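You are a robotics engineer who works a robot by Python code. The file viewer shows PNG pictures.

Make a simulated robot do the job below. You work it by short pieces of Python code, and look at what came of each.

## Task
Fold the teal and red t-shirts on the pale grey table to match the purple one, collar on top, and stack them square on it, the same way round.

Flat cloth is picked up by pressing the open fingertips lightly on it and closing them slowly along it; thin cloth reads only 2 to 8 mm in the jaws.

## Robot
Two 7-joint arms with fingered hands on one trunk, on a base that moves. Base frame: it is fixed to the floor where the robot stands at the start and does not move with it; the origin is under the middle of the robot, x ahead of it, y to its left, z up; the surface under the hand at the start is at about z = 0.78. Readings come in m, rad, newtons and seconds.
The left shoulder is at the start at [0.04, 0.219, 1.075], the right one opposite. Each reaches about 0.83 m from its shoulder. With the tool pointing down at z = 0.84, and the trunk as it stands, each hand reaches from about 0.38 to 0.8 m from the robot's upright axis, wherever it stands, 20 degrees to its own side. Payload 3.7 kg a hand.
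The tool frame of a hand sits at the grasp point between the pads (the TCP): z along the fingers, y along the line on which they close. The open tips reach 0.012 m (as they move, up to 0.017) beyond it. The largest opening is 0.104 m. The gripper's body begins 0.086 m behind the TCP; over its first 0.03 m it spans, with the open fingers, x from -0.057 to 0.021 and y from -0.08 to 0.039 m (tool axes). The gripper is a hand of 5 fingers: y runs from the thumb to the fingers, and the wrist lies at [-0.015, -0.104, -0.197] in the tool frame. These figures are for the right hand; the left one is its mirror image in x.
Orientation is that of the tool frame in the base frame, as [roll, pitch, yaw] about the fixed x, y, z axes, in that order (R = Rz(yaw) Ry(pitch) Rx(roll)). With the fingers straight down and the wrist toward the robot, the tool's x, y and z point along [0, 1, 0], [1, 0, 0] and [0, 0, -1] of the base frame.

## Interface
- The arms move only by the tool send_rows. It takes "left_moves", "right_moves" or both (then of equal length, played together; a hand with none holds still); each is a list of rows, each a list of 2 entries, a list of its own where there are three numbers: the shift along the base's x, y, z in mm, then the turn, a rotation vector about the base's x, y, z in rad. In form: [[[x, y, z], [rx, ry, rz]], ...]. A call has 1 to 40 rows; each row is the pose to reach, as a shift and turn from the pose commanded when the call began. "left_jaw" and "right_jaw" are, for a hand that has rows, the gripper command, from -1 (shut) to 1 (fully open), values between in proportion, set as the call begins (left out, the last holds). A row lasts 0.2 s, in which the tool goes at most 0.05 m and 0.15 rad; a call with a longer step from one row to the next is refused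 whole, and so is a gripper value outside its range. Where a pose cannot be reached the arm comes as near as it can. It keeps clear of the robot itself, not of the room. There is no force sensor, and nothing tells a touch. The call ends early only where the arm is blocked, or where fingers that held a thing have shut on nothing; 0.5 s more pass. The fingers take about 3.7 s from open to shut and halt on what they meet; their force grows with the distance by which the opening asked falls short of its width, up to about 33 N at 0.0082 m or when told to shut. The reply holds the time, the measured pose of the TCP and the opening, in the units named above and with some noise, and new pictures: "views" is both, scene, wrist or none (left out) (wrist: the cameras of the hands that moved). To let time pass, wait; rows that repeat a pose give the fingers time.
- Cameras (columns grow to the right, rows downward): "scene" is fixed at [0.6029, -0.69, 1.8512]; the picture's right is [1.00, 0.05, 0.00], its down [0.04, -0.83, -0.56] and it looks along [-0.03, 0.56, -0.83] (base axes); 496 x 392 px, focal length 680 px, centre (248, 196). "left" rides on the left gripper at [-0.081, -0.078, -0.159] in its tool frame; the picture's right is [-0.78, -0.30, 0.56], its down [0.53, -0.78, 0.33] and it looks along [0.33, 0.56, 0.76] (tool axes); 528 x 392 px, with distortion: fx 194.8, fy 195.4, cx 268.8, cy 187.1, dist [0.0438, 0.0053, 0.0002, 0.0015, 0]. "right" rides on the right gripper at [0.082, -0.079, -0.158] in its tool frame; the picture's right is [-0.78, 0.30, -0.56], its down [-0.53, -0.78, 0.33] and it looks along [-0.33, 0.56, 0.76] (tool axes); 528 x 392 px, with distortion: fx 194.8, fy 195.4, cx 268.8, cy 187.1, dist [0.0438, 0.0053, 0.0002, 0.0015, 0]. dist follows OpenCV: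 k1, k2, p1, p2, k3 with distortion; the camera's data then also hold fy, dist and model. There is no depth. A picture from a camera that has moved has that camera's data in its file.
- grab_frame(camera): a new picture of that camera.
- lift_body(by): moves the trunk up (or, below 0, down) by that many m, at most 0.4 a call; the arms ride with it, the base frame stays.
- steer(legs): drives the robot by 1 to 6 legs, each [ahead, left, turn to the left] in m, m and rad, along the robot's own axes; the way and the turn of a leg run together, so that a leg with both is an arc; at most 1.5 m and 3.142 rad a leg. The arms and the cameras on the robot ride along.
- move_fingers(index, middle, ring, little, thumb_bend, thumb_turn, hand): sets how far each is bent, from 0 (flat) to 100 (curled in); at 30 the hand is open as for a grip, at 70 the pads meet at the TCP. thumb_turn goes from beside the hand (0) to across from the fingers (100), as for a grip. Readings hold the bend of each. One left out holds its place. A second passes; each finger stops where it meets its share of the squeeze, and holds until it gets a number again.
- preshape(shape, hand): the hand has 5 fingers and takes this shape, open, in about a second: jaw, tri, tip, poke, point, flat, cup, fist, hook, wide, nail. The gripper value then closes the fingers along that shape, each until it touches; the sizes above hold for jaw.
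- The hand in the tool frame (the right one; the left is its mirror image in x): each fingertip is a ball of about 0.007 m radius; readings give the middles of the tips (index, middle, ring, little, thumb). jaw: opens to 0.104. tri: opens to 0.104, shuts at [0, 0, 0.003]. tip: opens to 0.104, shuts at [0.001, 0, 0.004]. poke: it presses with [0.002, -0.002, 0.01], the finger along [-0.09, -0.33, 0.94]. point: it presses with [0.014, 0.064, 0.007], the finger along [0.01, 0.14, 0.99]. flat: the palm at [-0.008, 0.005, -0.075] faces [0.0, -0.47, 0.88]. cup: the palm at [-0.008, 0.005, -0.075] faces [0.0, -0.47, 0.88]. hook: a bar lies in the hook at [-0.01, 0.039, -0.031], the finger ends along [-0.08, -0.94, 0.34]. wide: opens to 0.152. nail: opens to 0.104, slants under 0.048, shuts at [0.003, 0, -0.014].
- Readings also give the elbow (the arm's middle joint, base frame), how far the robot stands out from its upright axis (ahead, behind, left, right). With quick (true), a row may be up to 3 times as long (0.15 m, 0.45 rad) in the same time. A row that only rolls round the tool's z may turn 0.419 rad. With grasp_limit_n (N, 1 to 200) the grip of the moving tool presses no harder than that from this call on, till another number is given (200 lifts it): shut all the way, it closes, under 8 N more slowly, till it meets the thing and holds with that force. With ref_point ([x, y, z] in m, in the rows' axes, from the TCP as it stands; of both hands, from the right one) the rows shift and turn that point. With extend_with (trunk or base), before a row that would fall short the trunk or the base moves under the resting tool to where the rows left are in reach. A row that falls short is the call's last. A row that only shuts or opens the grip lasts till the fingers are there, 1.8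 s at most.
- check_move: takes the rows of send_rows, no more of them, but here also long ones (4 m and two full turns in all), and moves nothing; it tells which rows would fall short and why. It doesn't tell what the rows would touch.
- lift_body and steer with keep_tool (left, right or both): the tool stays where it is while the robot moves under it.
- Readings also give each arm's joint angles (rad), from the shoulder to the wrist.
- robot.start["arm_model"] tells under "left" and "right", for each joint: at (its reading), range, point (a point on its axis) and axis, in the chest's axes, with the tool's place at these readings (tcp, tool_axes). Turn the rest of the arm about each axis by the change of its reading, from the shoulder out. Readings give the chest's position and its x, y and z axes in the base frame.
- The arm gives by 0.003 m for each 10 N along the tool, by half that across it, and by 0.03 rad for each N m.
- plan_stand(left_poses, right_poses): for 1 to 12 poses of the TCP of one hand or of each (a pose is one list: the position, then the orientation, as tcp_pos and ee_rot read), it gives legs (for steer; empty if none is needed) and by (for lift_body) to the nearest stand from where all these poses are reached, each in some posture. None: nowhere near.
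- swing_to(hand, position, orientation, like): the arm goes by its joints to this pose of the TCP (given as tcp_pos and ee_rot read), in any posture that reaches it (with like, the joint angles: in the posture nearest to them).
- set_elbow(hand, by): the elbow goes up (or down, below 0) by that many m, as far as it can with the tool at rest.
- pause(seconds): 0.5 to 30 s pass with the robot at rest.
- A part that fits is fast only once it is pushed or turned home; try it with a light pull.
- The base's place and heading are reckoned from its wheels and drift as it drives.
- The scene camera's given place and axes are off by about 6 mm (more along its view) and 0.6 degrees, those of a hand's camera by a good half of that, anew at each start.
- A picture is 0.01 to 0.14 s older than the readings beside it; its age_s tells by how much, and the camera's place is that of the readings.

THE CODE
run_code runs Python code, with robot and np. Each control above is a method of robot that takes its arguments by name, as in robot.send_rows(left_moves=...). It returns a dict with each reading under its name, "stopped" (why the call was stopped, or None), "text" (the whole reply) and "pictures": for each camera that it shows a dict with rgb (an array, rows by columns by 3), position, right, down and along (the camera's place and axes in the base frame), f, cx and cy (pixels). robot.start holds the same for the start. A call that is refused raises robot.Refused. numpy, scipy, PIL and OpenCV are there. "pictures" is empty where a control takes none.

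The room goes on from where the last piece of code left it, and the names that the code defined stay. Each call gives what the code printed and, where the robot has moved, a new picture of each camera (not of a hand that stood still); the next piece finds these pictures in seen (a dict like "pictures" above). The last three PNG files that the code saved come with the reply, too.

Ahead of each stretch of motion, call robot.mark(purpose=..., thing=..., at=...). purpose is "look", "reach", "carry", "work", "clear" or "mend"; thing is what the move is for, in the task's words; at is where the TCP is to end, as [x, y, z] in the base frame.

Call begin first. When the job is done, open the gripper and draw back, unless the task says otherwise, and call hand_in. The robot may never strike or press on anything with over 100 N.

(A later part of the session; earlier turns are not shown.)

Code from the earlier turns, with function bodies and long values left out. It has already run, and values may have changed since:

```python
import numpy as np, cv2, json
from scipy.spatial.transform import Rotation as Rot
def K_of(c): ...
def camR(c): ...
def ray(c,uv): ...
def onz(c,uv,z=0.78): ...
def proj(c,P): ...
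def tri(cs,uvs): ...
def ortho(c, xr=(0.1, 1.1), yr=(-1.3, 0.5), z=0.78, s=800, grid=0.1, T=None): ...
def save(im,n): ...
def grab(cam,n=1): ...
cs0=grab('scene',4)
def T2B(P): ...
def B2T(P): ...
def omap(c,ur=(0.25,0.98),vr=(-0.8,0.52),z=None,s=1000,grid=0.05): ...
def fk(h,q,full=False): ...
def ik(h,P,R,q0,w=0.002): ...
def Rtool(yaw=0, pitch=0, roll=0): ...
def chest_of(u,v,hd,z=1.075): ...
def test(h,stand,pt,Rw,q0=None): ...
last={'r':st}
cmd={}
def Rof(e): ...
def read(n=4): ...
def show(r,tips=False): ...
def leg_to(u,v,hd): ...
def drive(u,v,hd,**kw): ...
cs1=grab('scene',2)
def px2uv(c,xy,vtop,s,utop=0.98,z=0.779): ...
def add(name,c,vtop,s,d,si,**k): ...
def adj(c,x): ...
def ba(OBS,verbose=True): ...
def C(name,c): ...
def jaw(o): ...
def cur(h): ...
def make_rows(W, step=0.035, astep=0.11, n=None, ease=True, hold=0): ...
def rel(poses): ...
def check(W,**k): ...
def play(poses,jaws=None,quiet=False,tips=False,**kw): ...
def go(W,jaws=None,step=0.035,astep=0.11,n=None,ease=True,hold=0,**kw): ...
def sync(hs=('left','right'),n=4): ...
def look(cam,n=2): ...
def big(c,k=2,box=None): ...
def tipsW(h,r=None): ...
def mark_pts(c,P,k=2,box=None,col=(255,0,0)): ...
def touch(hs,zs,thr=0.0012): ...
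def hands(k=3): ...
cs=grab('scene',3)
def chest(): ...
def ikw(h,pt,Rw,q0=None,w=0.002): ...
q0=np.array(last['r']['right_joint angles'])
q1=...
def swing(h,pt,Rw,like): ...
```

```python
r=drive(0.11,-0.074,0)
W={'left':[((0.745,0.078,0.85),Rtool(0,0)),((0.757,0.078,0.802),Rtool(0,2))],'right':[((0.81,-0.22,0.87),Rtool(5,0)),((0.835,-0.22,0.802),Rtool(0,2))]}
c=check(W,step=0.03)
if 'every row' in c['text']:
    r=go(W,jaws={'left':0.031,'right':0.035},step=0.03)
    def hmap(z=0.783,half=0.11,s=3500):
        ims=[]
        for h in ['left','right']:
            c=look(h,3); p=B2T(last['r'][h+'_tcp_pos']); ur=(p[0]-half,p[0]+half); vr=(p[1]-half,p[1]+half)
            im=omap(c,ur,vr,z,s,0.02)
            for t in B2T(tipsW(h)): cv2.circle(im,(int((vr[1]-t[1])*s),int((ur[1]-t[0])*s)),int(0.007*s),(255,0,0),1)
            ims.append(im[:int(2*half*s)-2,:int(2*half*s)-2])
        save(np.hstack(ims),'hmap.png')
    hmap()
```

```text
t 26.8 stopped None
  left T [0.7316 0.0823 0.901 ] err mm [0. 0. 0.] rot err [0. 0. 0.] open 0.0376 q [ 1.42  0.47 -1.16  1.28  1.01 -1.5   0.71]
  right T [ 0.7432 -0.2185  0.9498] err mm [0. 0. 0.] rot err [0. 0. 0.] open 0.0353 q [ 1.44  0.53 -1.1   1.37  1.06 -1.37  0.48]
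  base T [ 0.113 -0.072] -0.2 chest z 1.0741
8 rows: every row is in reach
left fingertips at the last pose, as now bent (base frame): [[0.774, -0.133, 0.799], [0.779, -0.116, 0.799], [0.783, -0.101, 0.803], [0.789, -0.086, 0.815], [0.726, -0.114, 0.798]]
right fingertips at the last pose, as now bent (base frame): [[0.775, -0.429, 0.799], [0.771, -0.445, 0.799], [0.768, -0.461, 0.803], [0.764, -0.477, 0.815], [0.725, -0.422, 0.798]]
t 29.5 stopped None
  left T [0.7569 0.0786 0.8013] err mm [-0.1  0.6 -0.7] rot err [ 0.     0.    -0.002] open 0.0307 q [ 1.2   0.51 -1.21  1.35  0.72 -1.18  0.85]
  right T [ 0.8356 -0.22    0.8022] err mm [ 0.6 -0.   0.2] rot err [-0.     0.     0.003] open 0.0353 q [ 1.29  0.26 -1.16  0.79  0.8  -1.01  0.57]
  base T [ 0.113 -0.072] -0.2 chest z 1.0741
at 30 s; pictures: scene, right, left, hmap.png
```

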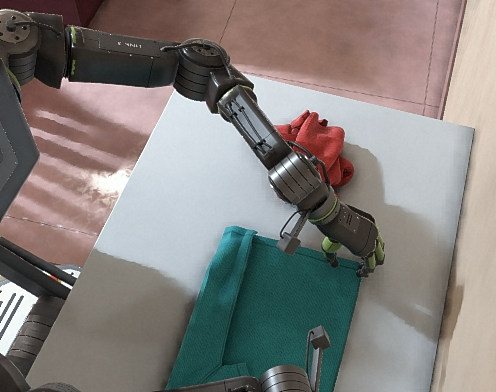

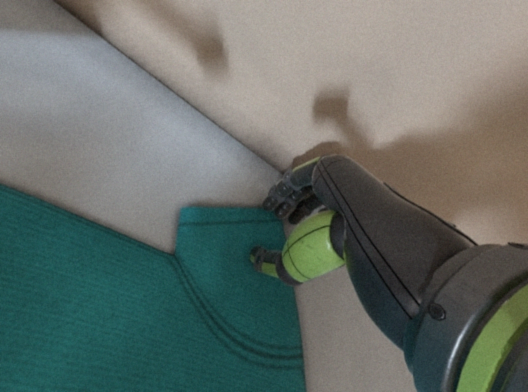

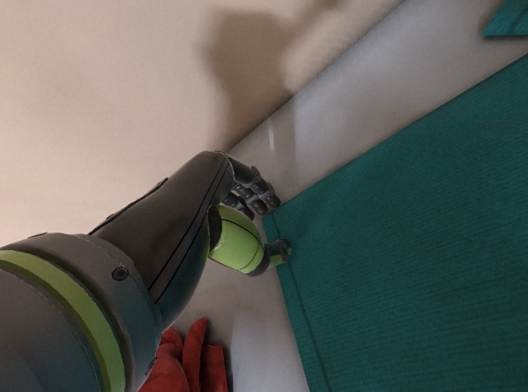

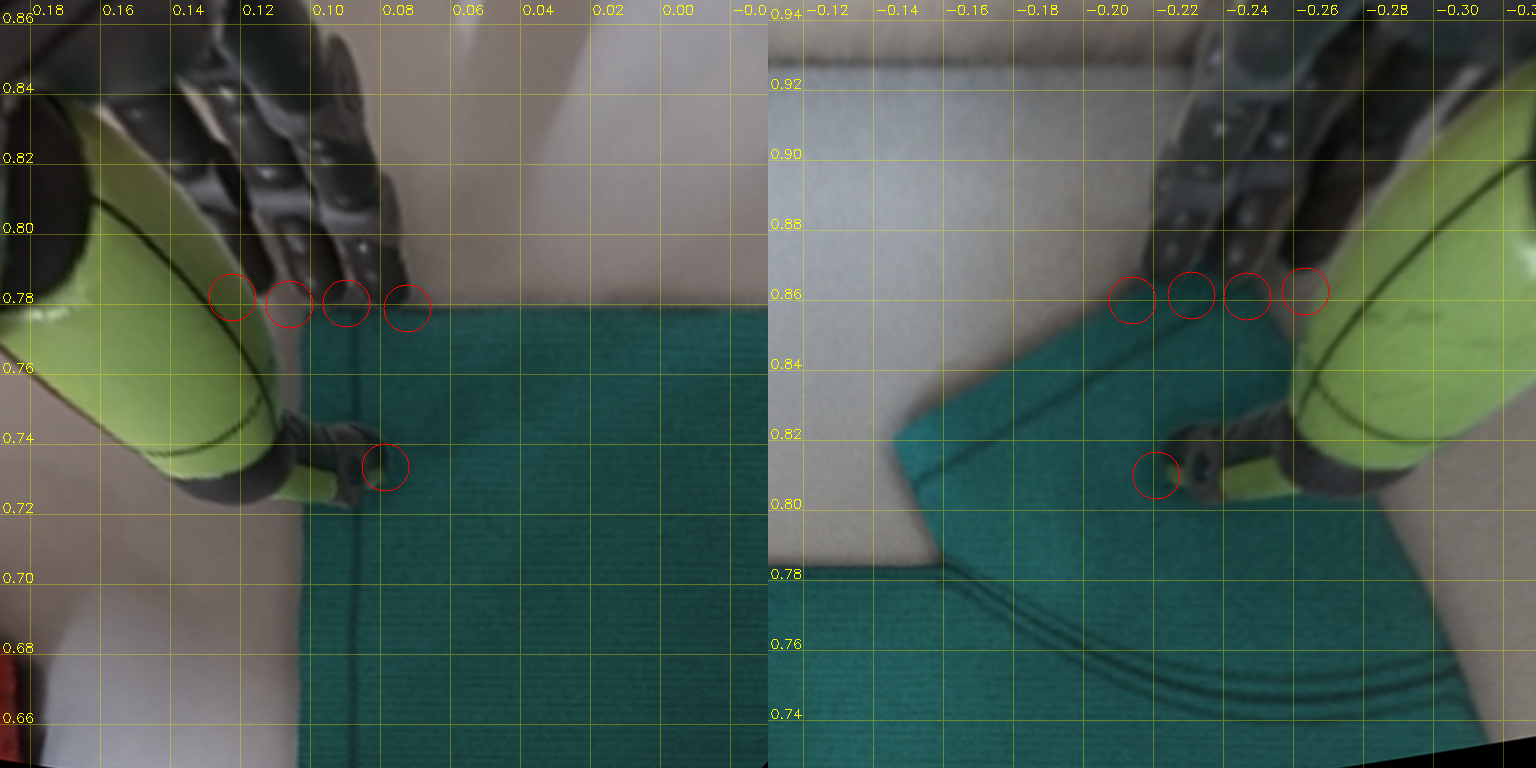

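```python
r=go({'left':[((0.752,0.078,0.790),None)],'right':[((0.832,-0.22,0.790),None)]},n=2,hold=1)
e={h:r[h+'_tcp_pos'][2]-cmd[h][0][2] for h in cmd}
act=[h for h in e if e[h]<0.002]
if act: r=touch(act,[0.788,0.786,0.784,0.782],thr=0.002)
```

```text
t 30.4 stopped None
  left T [0.7517 0.0784 0.7903] err mm [-0.3  0.4  0.3] rot err [ 0.     0.    -0.002] open 0.0307 q [ 1.19  0.52 -1.24  1.37  0.71 -1.16  0.88]
  right T [ 0.832  -0.2196  0.7924] err mm [-0.   0.4  2.4] rot err [ 0.    -0.002  0.005] open 0.0353 q [ 1.27  0.26 -1.16  0.81  0.78 -1.    0.58]
  base T [ 0.113 -0.072] -0.2 chest z 1.074
0.788 {'left': (np.float64(2.5), array([-0.   ,  0.001,  0.   ]), 0.0287, [58.0, 58.0, 58.0, 58.0, 59.0, 100.0])}
at 31 s; pictures: scene, right, left
```

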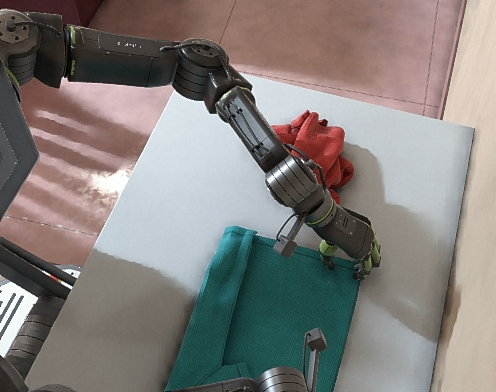

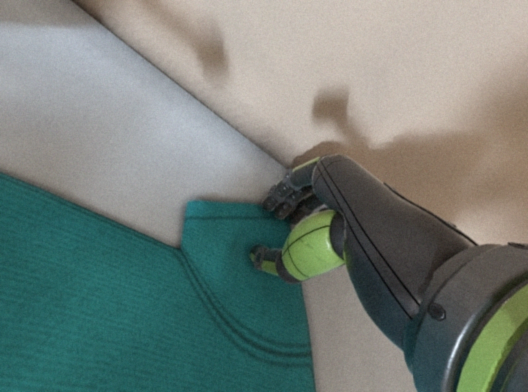

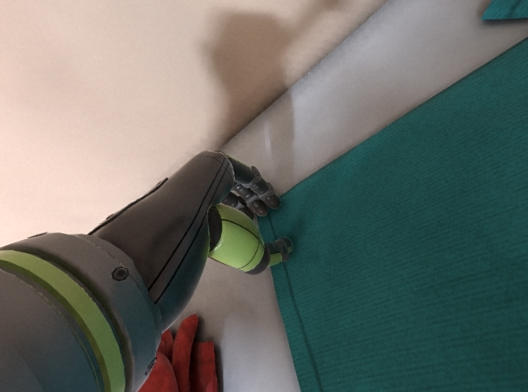

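```python
robot.mark(purpose='work',thing='teal t-shirt: fold far side in',at=T2B([0.608,-0.22,0.826]).tolist())
r=go({'left':[((0.738,0.078,0.788),None)],'right':[((0.817,-0.22,0.790),None)]},jaws={'left':0,'right':0},n=6,ease=False,hold=2,tips=True)
r=go({'left':[((0.733,0.078,0.803),None),((0.713,0.079,0.822),Rtool(0,5))],'right':[((0.811,-0.22,0.825),None),((0.765,-0.22,0.875),Rtool(0,5))]},step=0.025)
hands()
W={'left':[((0.700,0.080,0.826),Rtool(0,12)),((0.684,0.081,0.820),Rtool(0,24)),((0.673,0.081,0.810),Rtool(0,30))],
   'right':[((0.705,-0.222,0.892),Rtool(0,12)),((0.640,-0.222,0.868),Rtool(0,24)),((0.607,-0.222,0.824),Rtool(0,30))]}
c=check(W,step=0.025)
```

```text
t 33.4 stopped None
  left T [0.738  0.0784 0.7907] err mm [-0.   0.4  2.7] rot err [-0.002 -0.004 -0.002] open 0.0 q [ 1.17  0.55 -1.24  1.44  0.7  -1.18  0.91]
     bend [71.0, 69.0, 72.0, 72.0, 70.0, 100.0] tips [[-0.0064, 0.0013, 0.0039], [0.0095, 0.006, 0.0048], [0.0273, -0.0003, 0.0009], [0.0433, 0.0011, -0.0133], [0.002, -0.0018, 0.0017]]
  right T [ 0.8166 -0.2197  0.7929] err mm [-0.4  0.3  2.9] rot err [ 0.     0.    -0.003] open 0.0 q [ 1.26  0.32 -1.21  0.94  0.78 -1.03  0.67]
     bend [67.0, 71.0, 72.0, 72.0, 70.0, 100.0] tips [[0.0071, 0.0049, 0.0051], [-0.0114, 0.0015, 0.0042], [-0.027, -0.0009, -0.0004], [-0.0433, 0.0011, -0.0118], [0.0014, -0.006, 0.0052]]
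  base T [ 0.113 -0.072] -0.2 chest z 1.0742
t 35.1 stopped None
  left T [0.7131 0.0793 0.8214] err mm [ 0.1  0.3 -0.6] rot err [ 0.002  0.002 -0.002] open 0.0 q [ 1.18  0.62 -1.21  1.64  0.66 -1.27  0.98]
  right T [ 0.7645 -0.2198  0.8756] err mm [-0.5  0.2  0.6] rot err [ 0.002  0.004 -0.005] open 0.0 q [ 1.3   0.5  -1.16  1.4   0.75 -1.28  0.83]
  base T [ 0.113 -0.072] -0.2 chest z 1.0742
10 rows: every row is in reach
left fingertips at the last pose, as now bent (base frame): [[0.672, -0.103, 0.807], [0.681, -0.089, 0.808], [0.678, -0.07, 0.809], [0.677, -0.053, 0.821], [0.671, -0.093, 0.807]]
right fingertips at the last pose, as now bent (base frame): [[0.537, -0.366, 0.822], [0.529, -0.383, 0.82], [0.521, -0.397, 0.824], [0.513, -0.411, 0.835], [0.527, -0.369, 0.817]]
at 35 s; pictures: scene, right, left, hands.png
```

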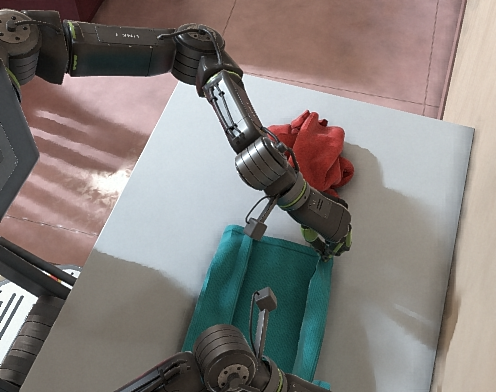

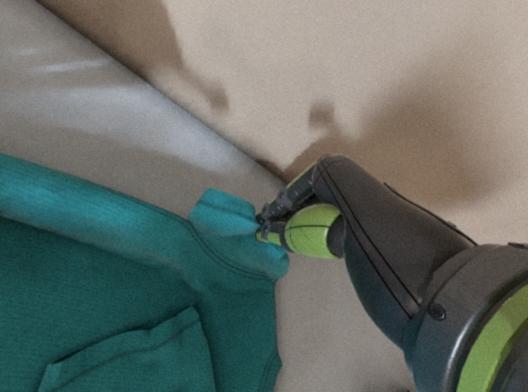

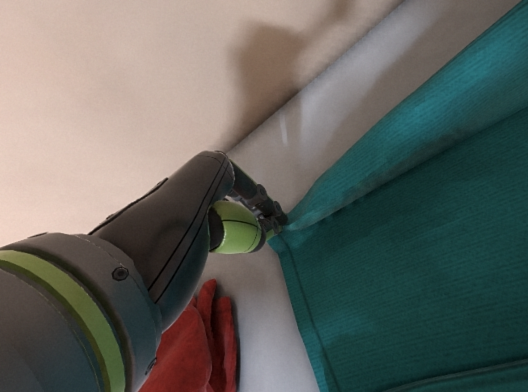

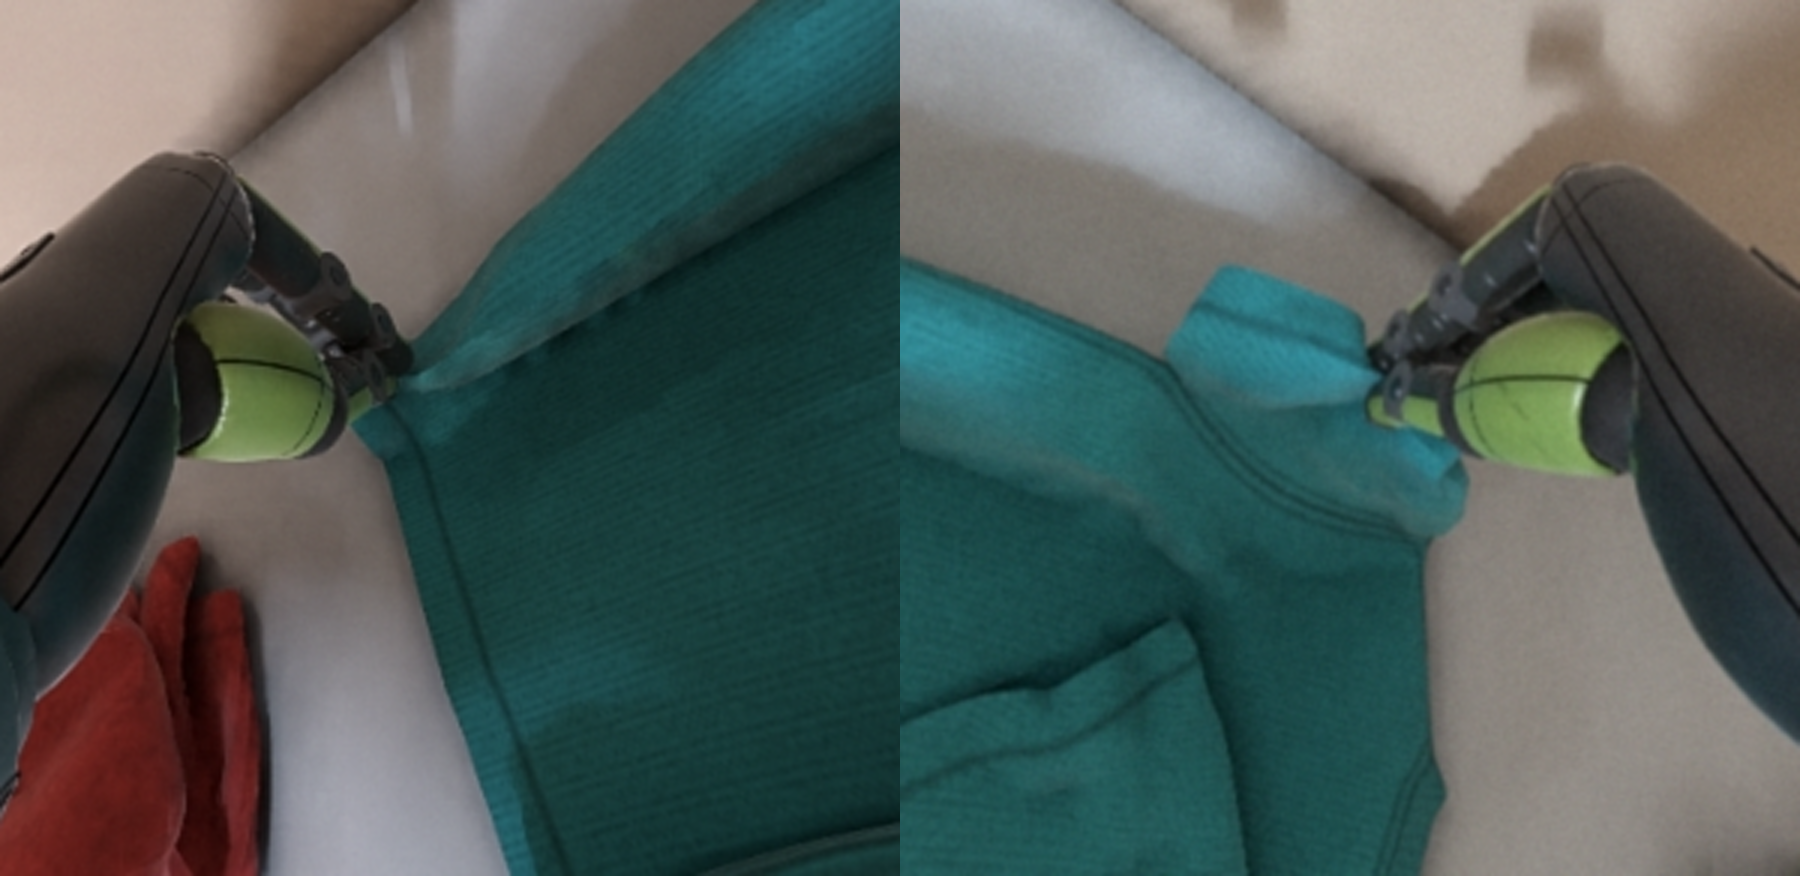

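```python
r=go(W,step=0.025)
hands()
cs=look('scene'); save(np.hstack([omap(cs,ur=(0.4,0.85),vr=(-0.3,0.2),z=0.785,s=1400),omap(look('right',4),ur=(0.4,0.85),vr=(-0.45,0.15),z=0.785,s=1400)]),'a.png')
```

```text
t 38.3 stopped None
  left T [0.6726 0.0811 0.8094] err mm [-0.4  0.1 -0.6] rot err [ 0.001 -0.002 -0.004] open 0.0 q [ 0.92  0.78 -1.28  1.99 -0.05 -1.18  1.38]
  right T [ 0.6075 -0.222   0.8245] err mm [ 0.5 -0.   0.5] rot err [0.001 0.005 0.003] open 0.0 q [ 0.9   0.85 -1.33  2.24 -0.08 -1.36  1.43]
  base T [ 0.113 -0.072] -0.2 chest z 1.0748
at 40 s; pictures: scene, right, left, hands.png, a.png
```

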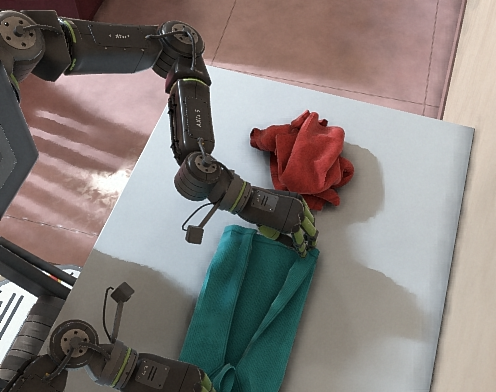

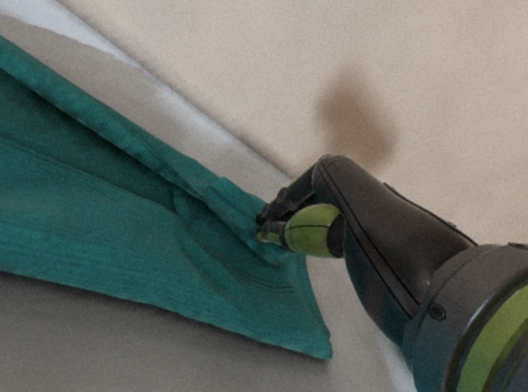

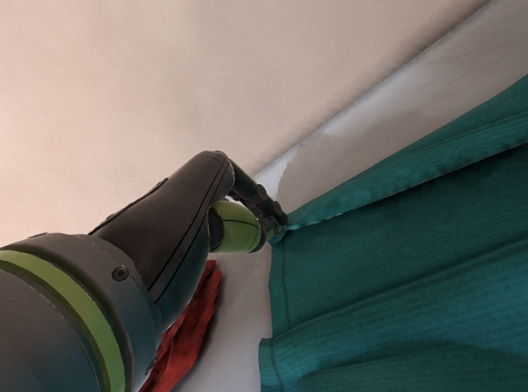

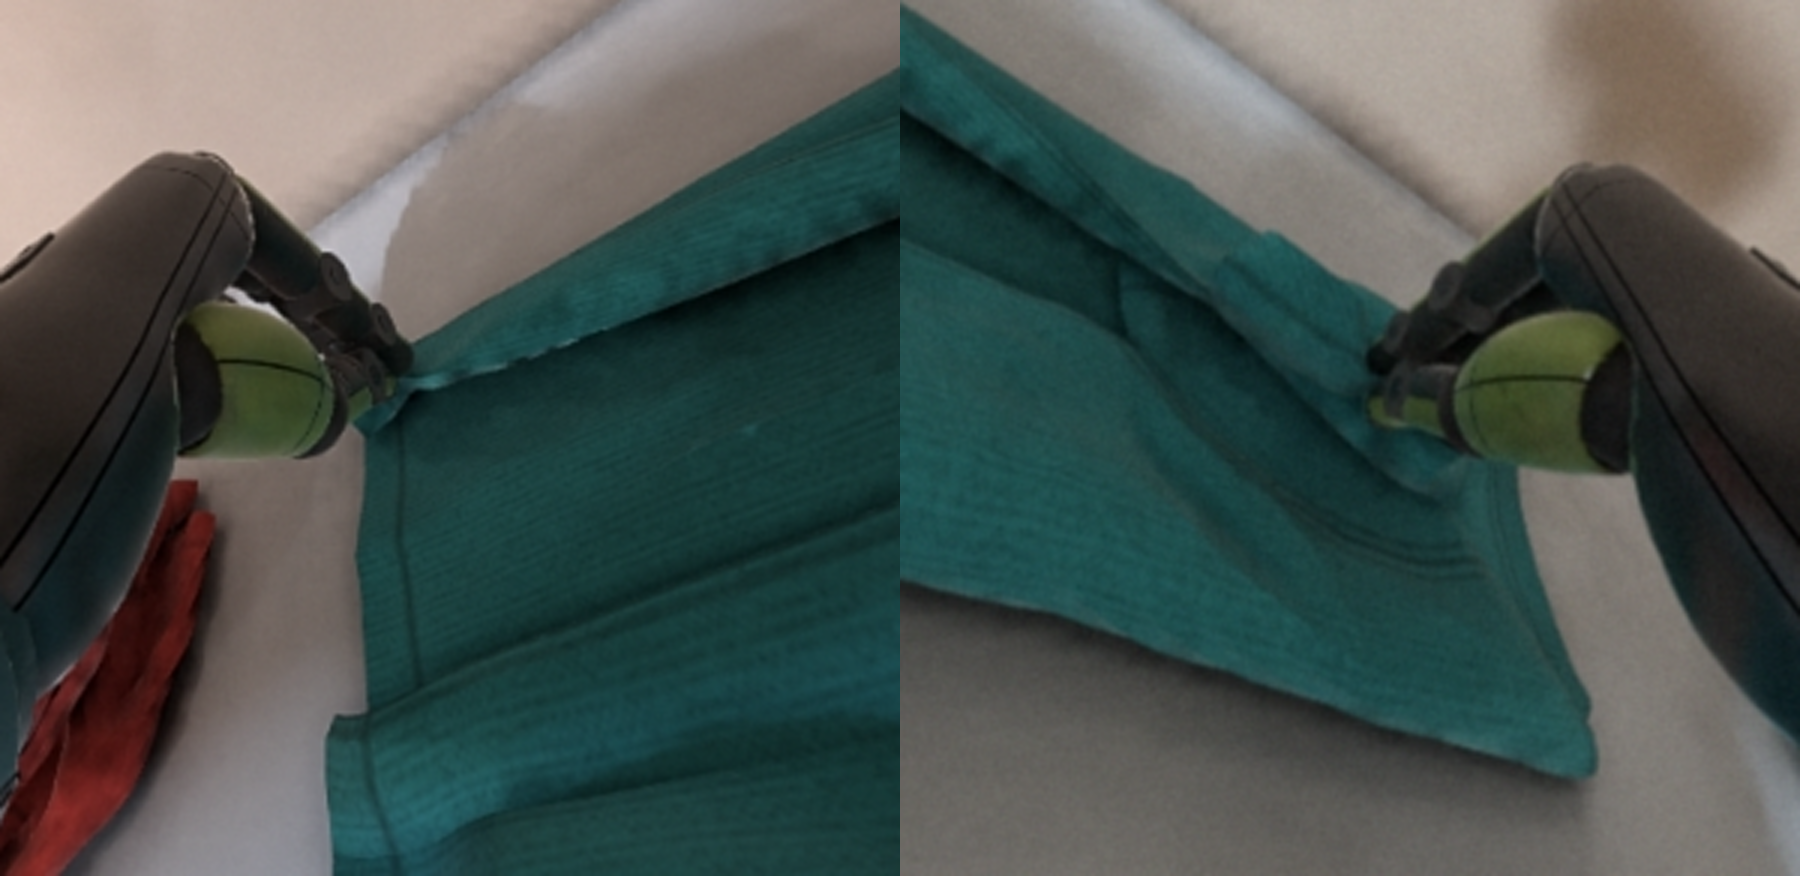

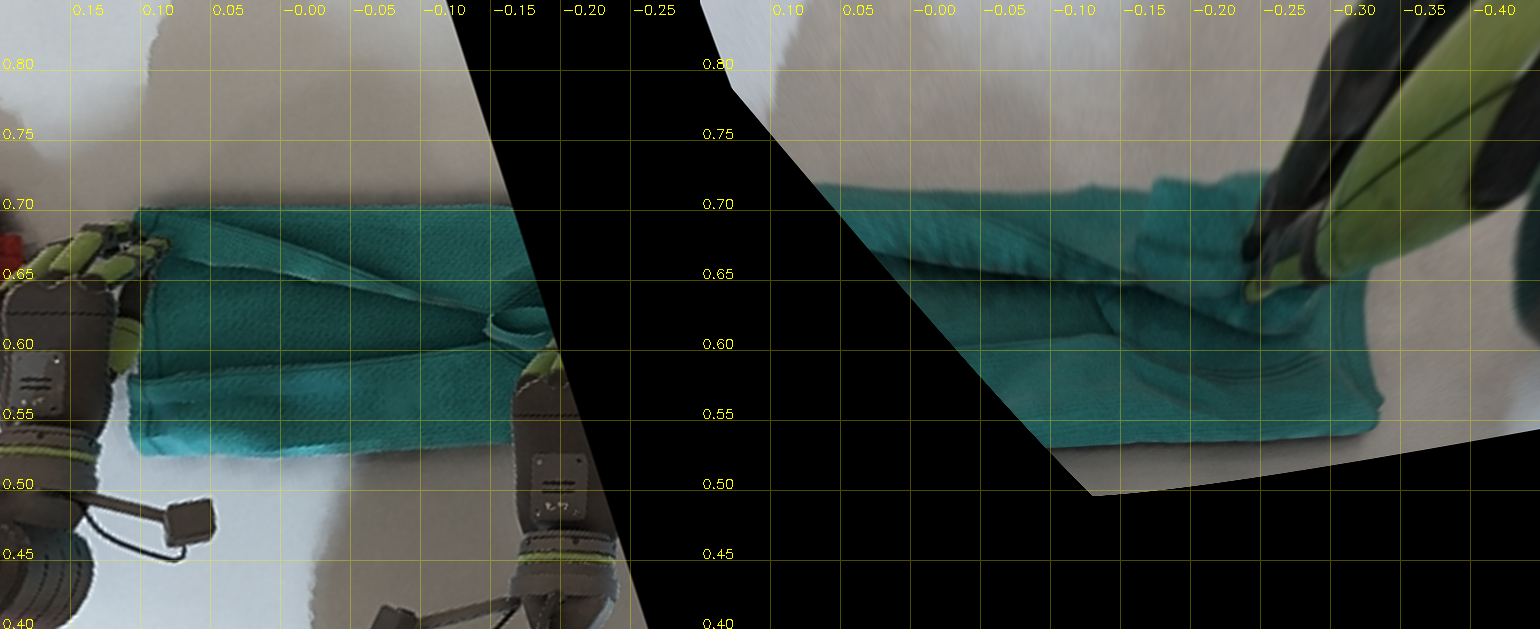

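```python
W={'left':[((0.692,0.080,0.817),Rtool(0,28)),((0.688,0.080,0.810),Rtool(0,30))],
   'right':[((0.660,-0.222,0.853),Rtool(0,28)),((0.640,-0.222,0.824),Rtool(0,30))]}
r=go(W,step=0.018)
cs=look('scene'); save(np.hstack([omap(cs,ur=(0.4,0.85),vr=(-0.3,0.2),z=0.785,s=1400),omap(look('right',4),ur=(0.4,0.85),vr=(-0.45,0.15),z=0.785,s=1400)]),'a.png')
```

```text
t 41.4 stopped None
  left T [0.6879 0.08   0.81  ] err mm [-0.1 -0.   0. ] rot err [ 0.003  0.    -0.001] open 0.0 q [ 0.94  0.75 -1.28  1.93 -0.03 -1.15  1.37]
  right T [ 0.6404 -0.2215  0.8246] err mm [0.4 0.5 0.6] rot err [-0.001  0.002 -0.001] open 0.0 q [ 0.94  0.81 -1.31  2.13 -0.04 -1.3   1.4 ]
  base T [ 0.113 -0.072] -0.2 chest z 1.075
at 41 s; pictures: scene, right, left, a.png
```

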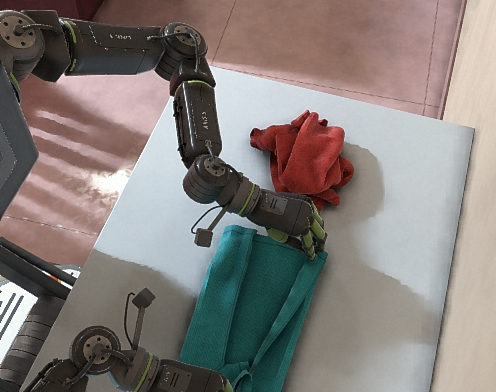

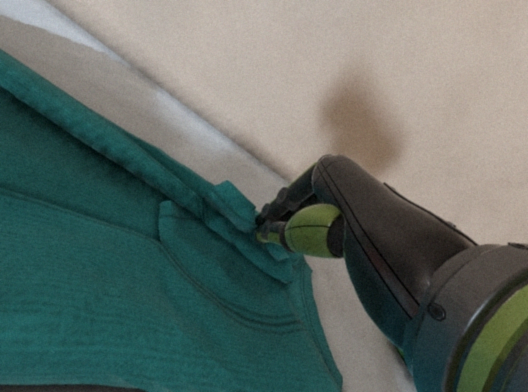

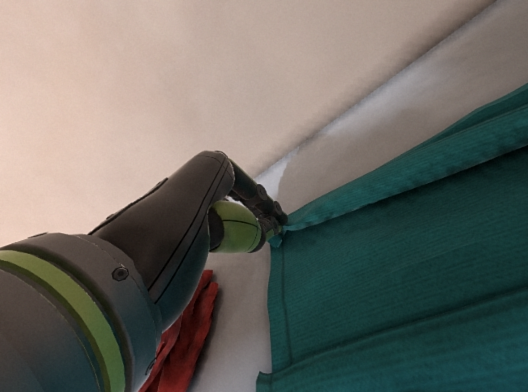

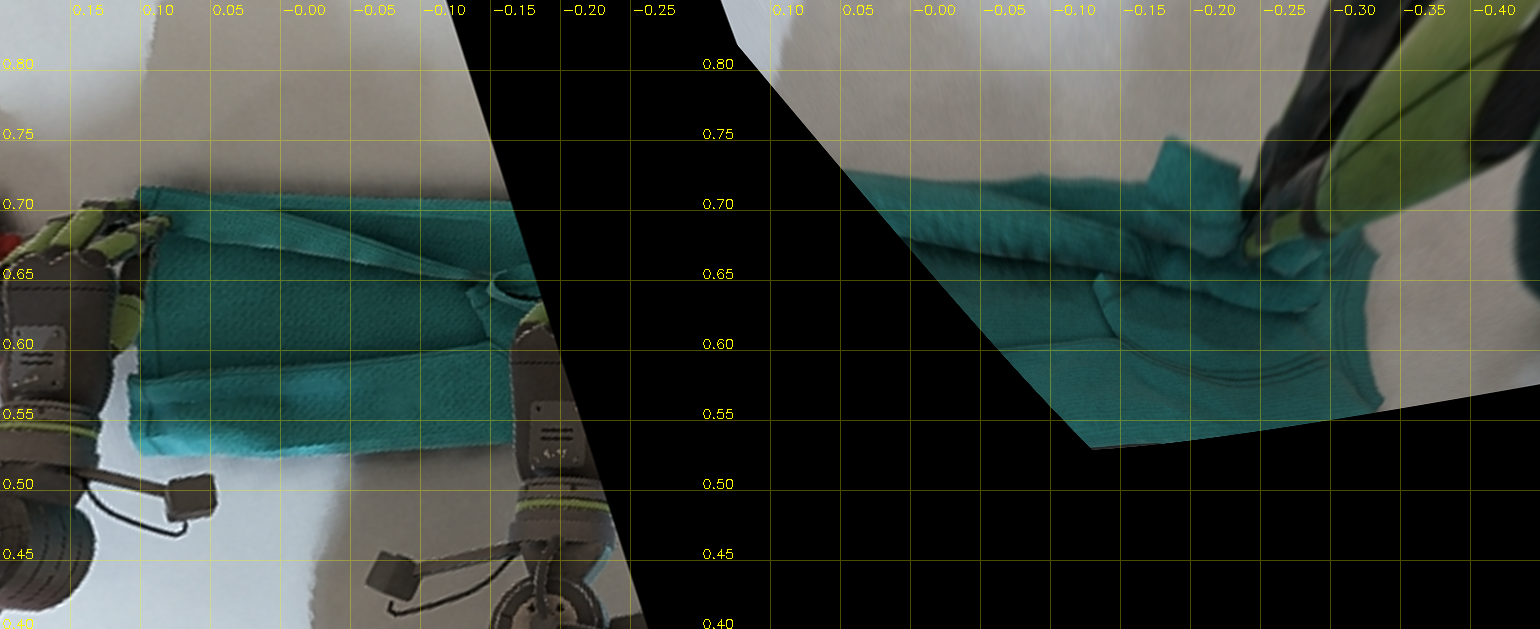

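```python
robot.mark(purpose='clear',thing='teal t-shirt: far flap',at=T2B([0.57,-0.23,0.92]).tolist())
r=go({'left':[((0.680,0.080,0.816),None)],'right':[((0.622,-0.222,0.828),None)]},jaws={'left':0.036,'right':0.036},n=6,ease=False,quiet=True)
r=go({'left':[((0.652,0.080,0.833),Rtool(0,24)),((0.62,0.06,0.90),Rtool(0,10))],'right':[((0.592,-0.222,0.848),Rtool(0,24)),((0.60,-0.26,0.93),Rtool(15,10))]},step=0.025)
def maps(ur=(0.4,0.85),vr=(-0.45,0.2),z=0.787,s=1200,cams=('scene','left','right'),name='a.png',grid=0.05):
    global LC
    LC={k:look(k,4 if k=='right' else 2) for k in cams}
    ims=[omap(LC[k],ur,vr,z,s,grid) for k in cams]
    if len(ims)==3: im=np.vstack([np.hstack(ims[:2]),np.hstack([ims[2],np.zeros_like(ims[2])])])
    else: im=np.hstack(ims)
    save(im,name)
maps()
```

```text
t 45.6 stopped None
  left T [0.62   0.0601 0.9002] err mm [-0.   0.1  0.2] rot err [-0.002 -0.002  0.001] open 0.0363 q [ 1.21  0.72 -1.13  2.1   0.64 -1.59  1.18]
  right T [ 0.6001 -0.2599  0.9295] err mm [ 0.1  0.1 -0.5] rot err [ 0.003 -0.002 -0.003] open 0.037 q [ 1.26  1.03 -1.09  2.17  0.94 -1.27  0.86]
  base T [ 0.113 -0.072] -0.2 chest z 1.0752
at 46 s; pictures: scene, right, left, a.png
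```

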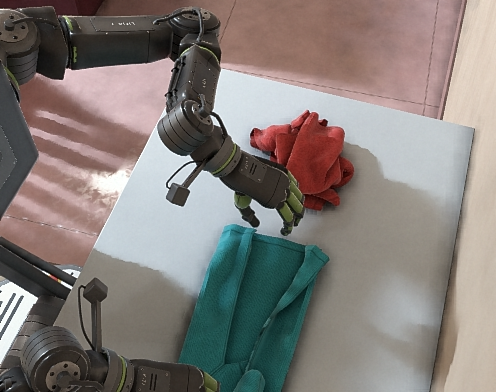

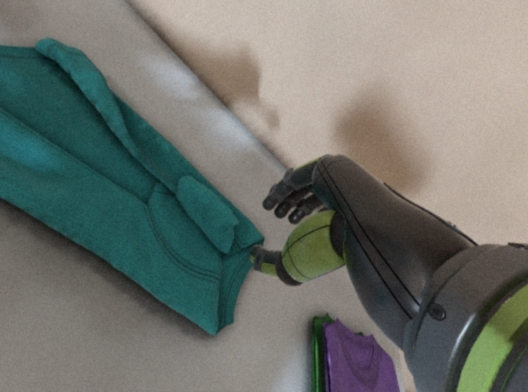

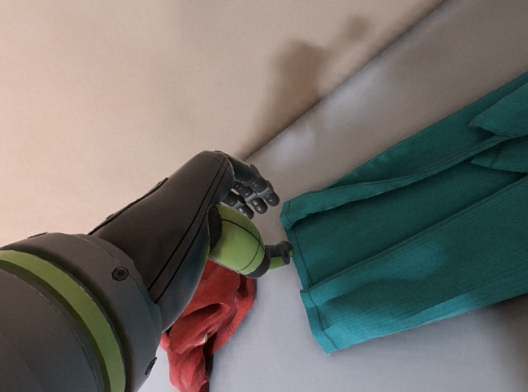

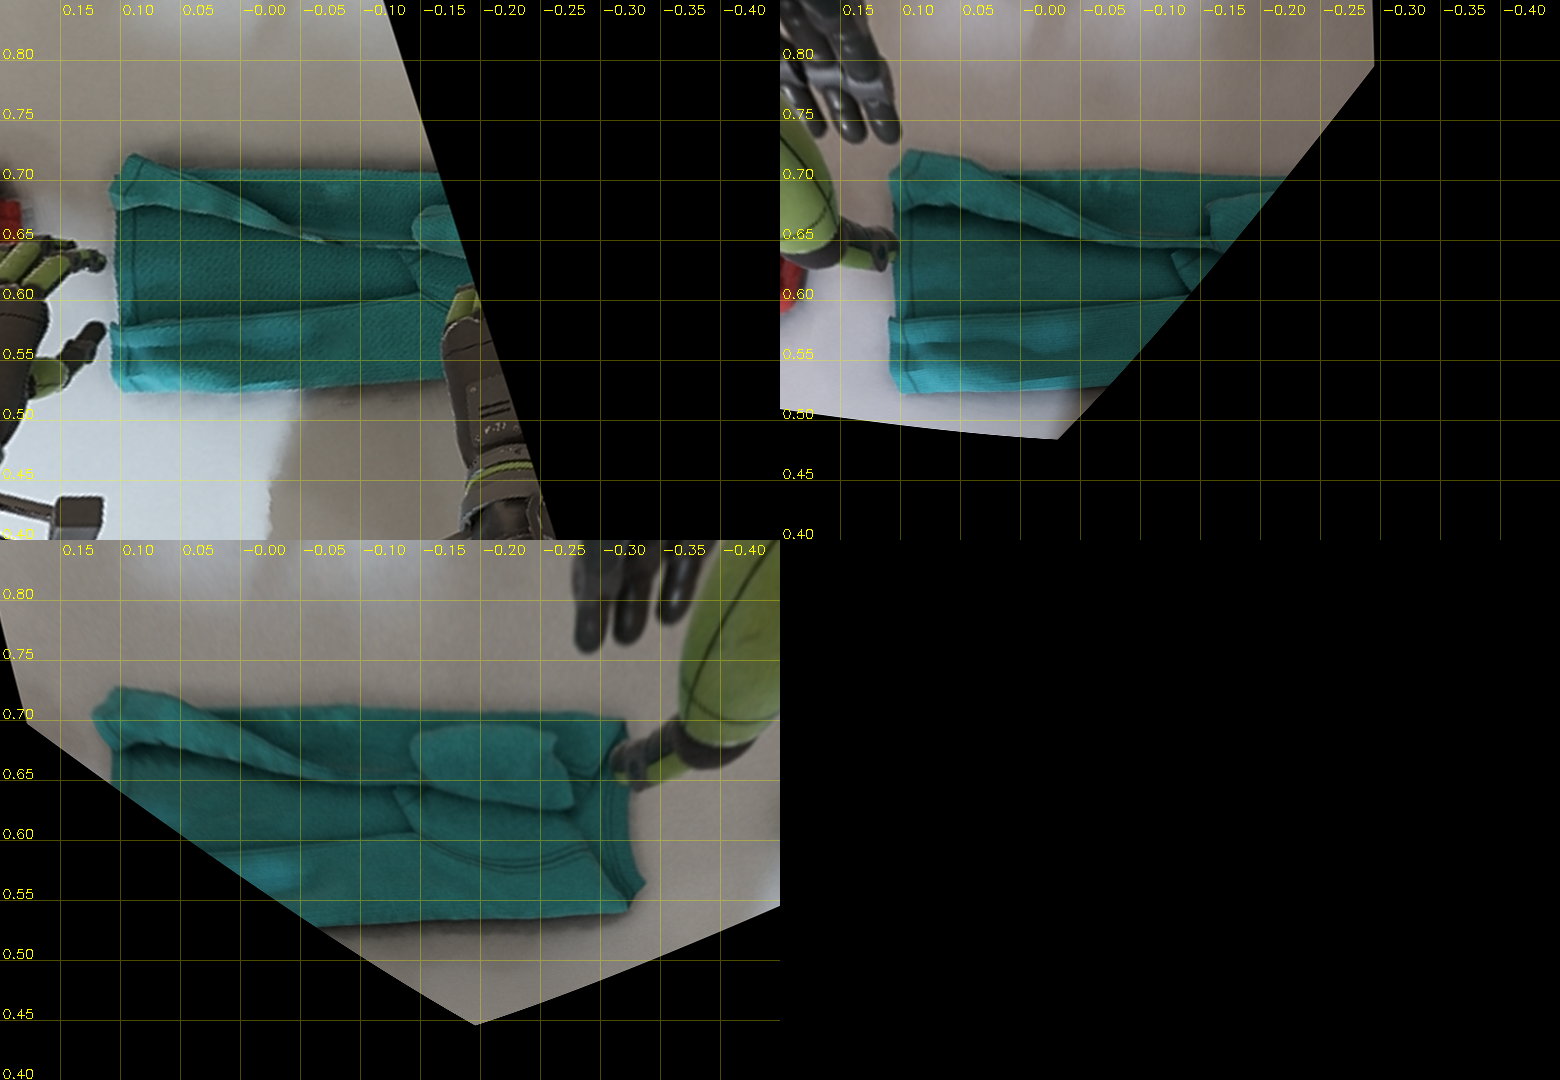

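```python
save(big(LC['left'],5,(260,90,528,370)),'a.png')
save(big(LC['right'],5,(10,20,290,345)),'b.png')
save(big(LC['scene'],6,(170,210,345,392)),'c.png')
for k in LC: print(k,B2T(LC[k]['position']))
```

```text
scene [ 0.761 -0.512  1.845]
left [ 0.513 -0.019  1.044]
right [ 0.48  -0.207  1.074]
at 46 s; pictures: a.png, b.png, c.png
```

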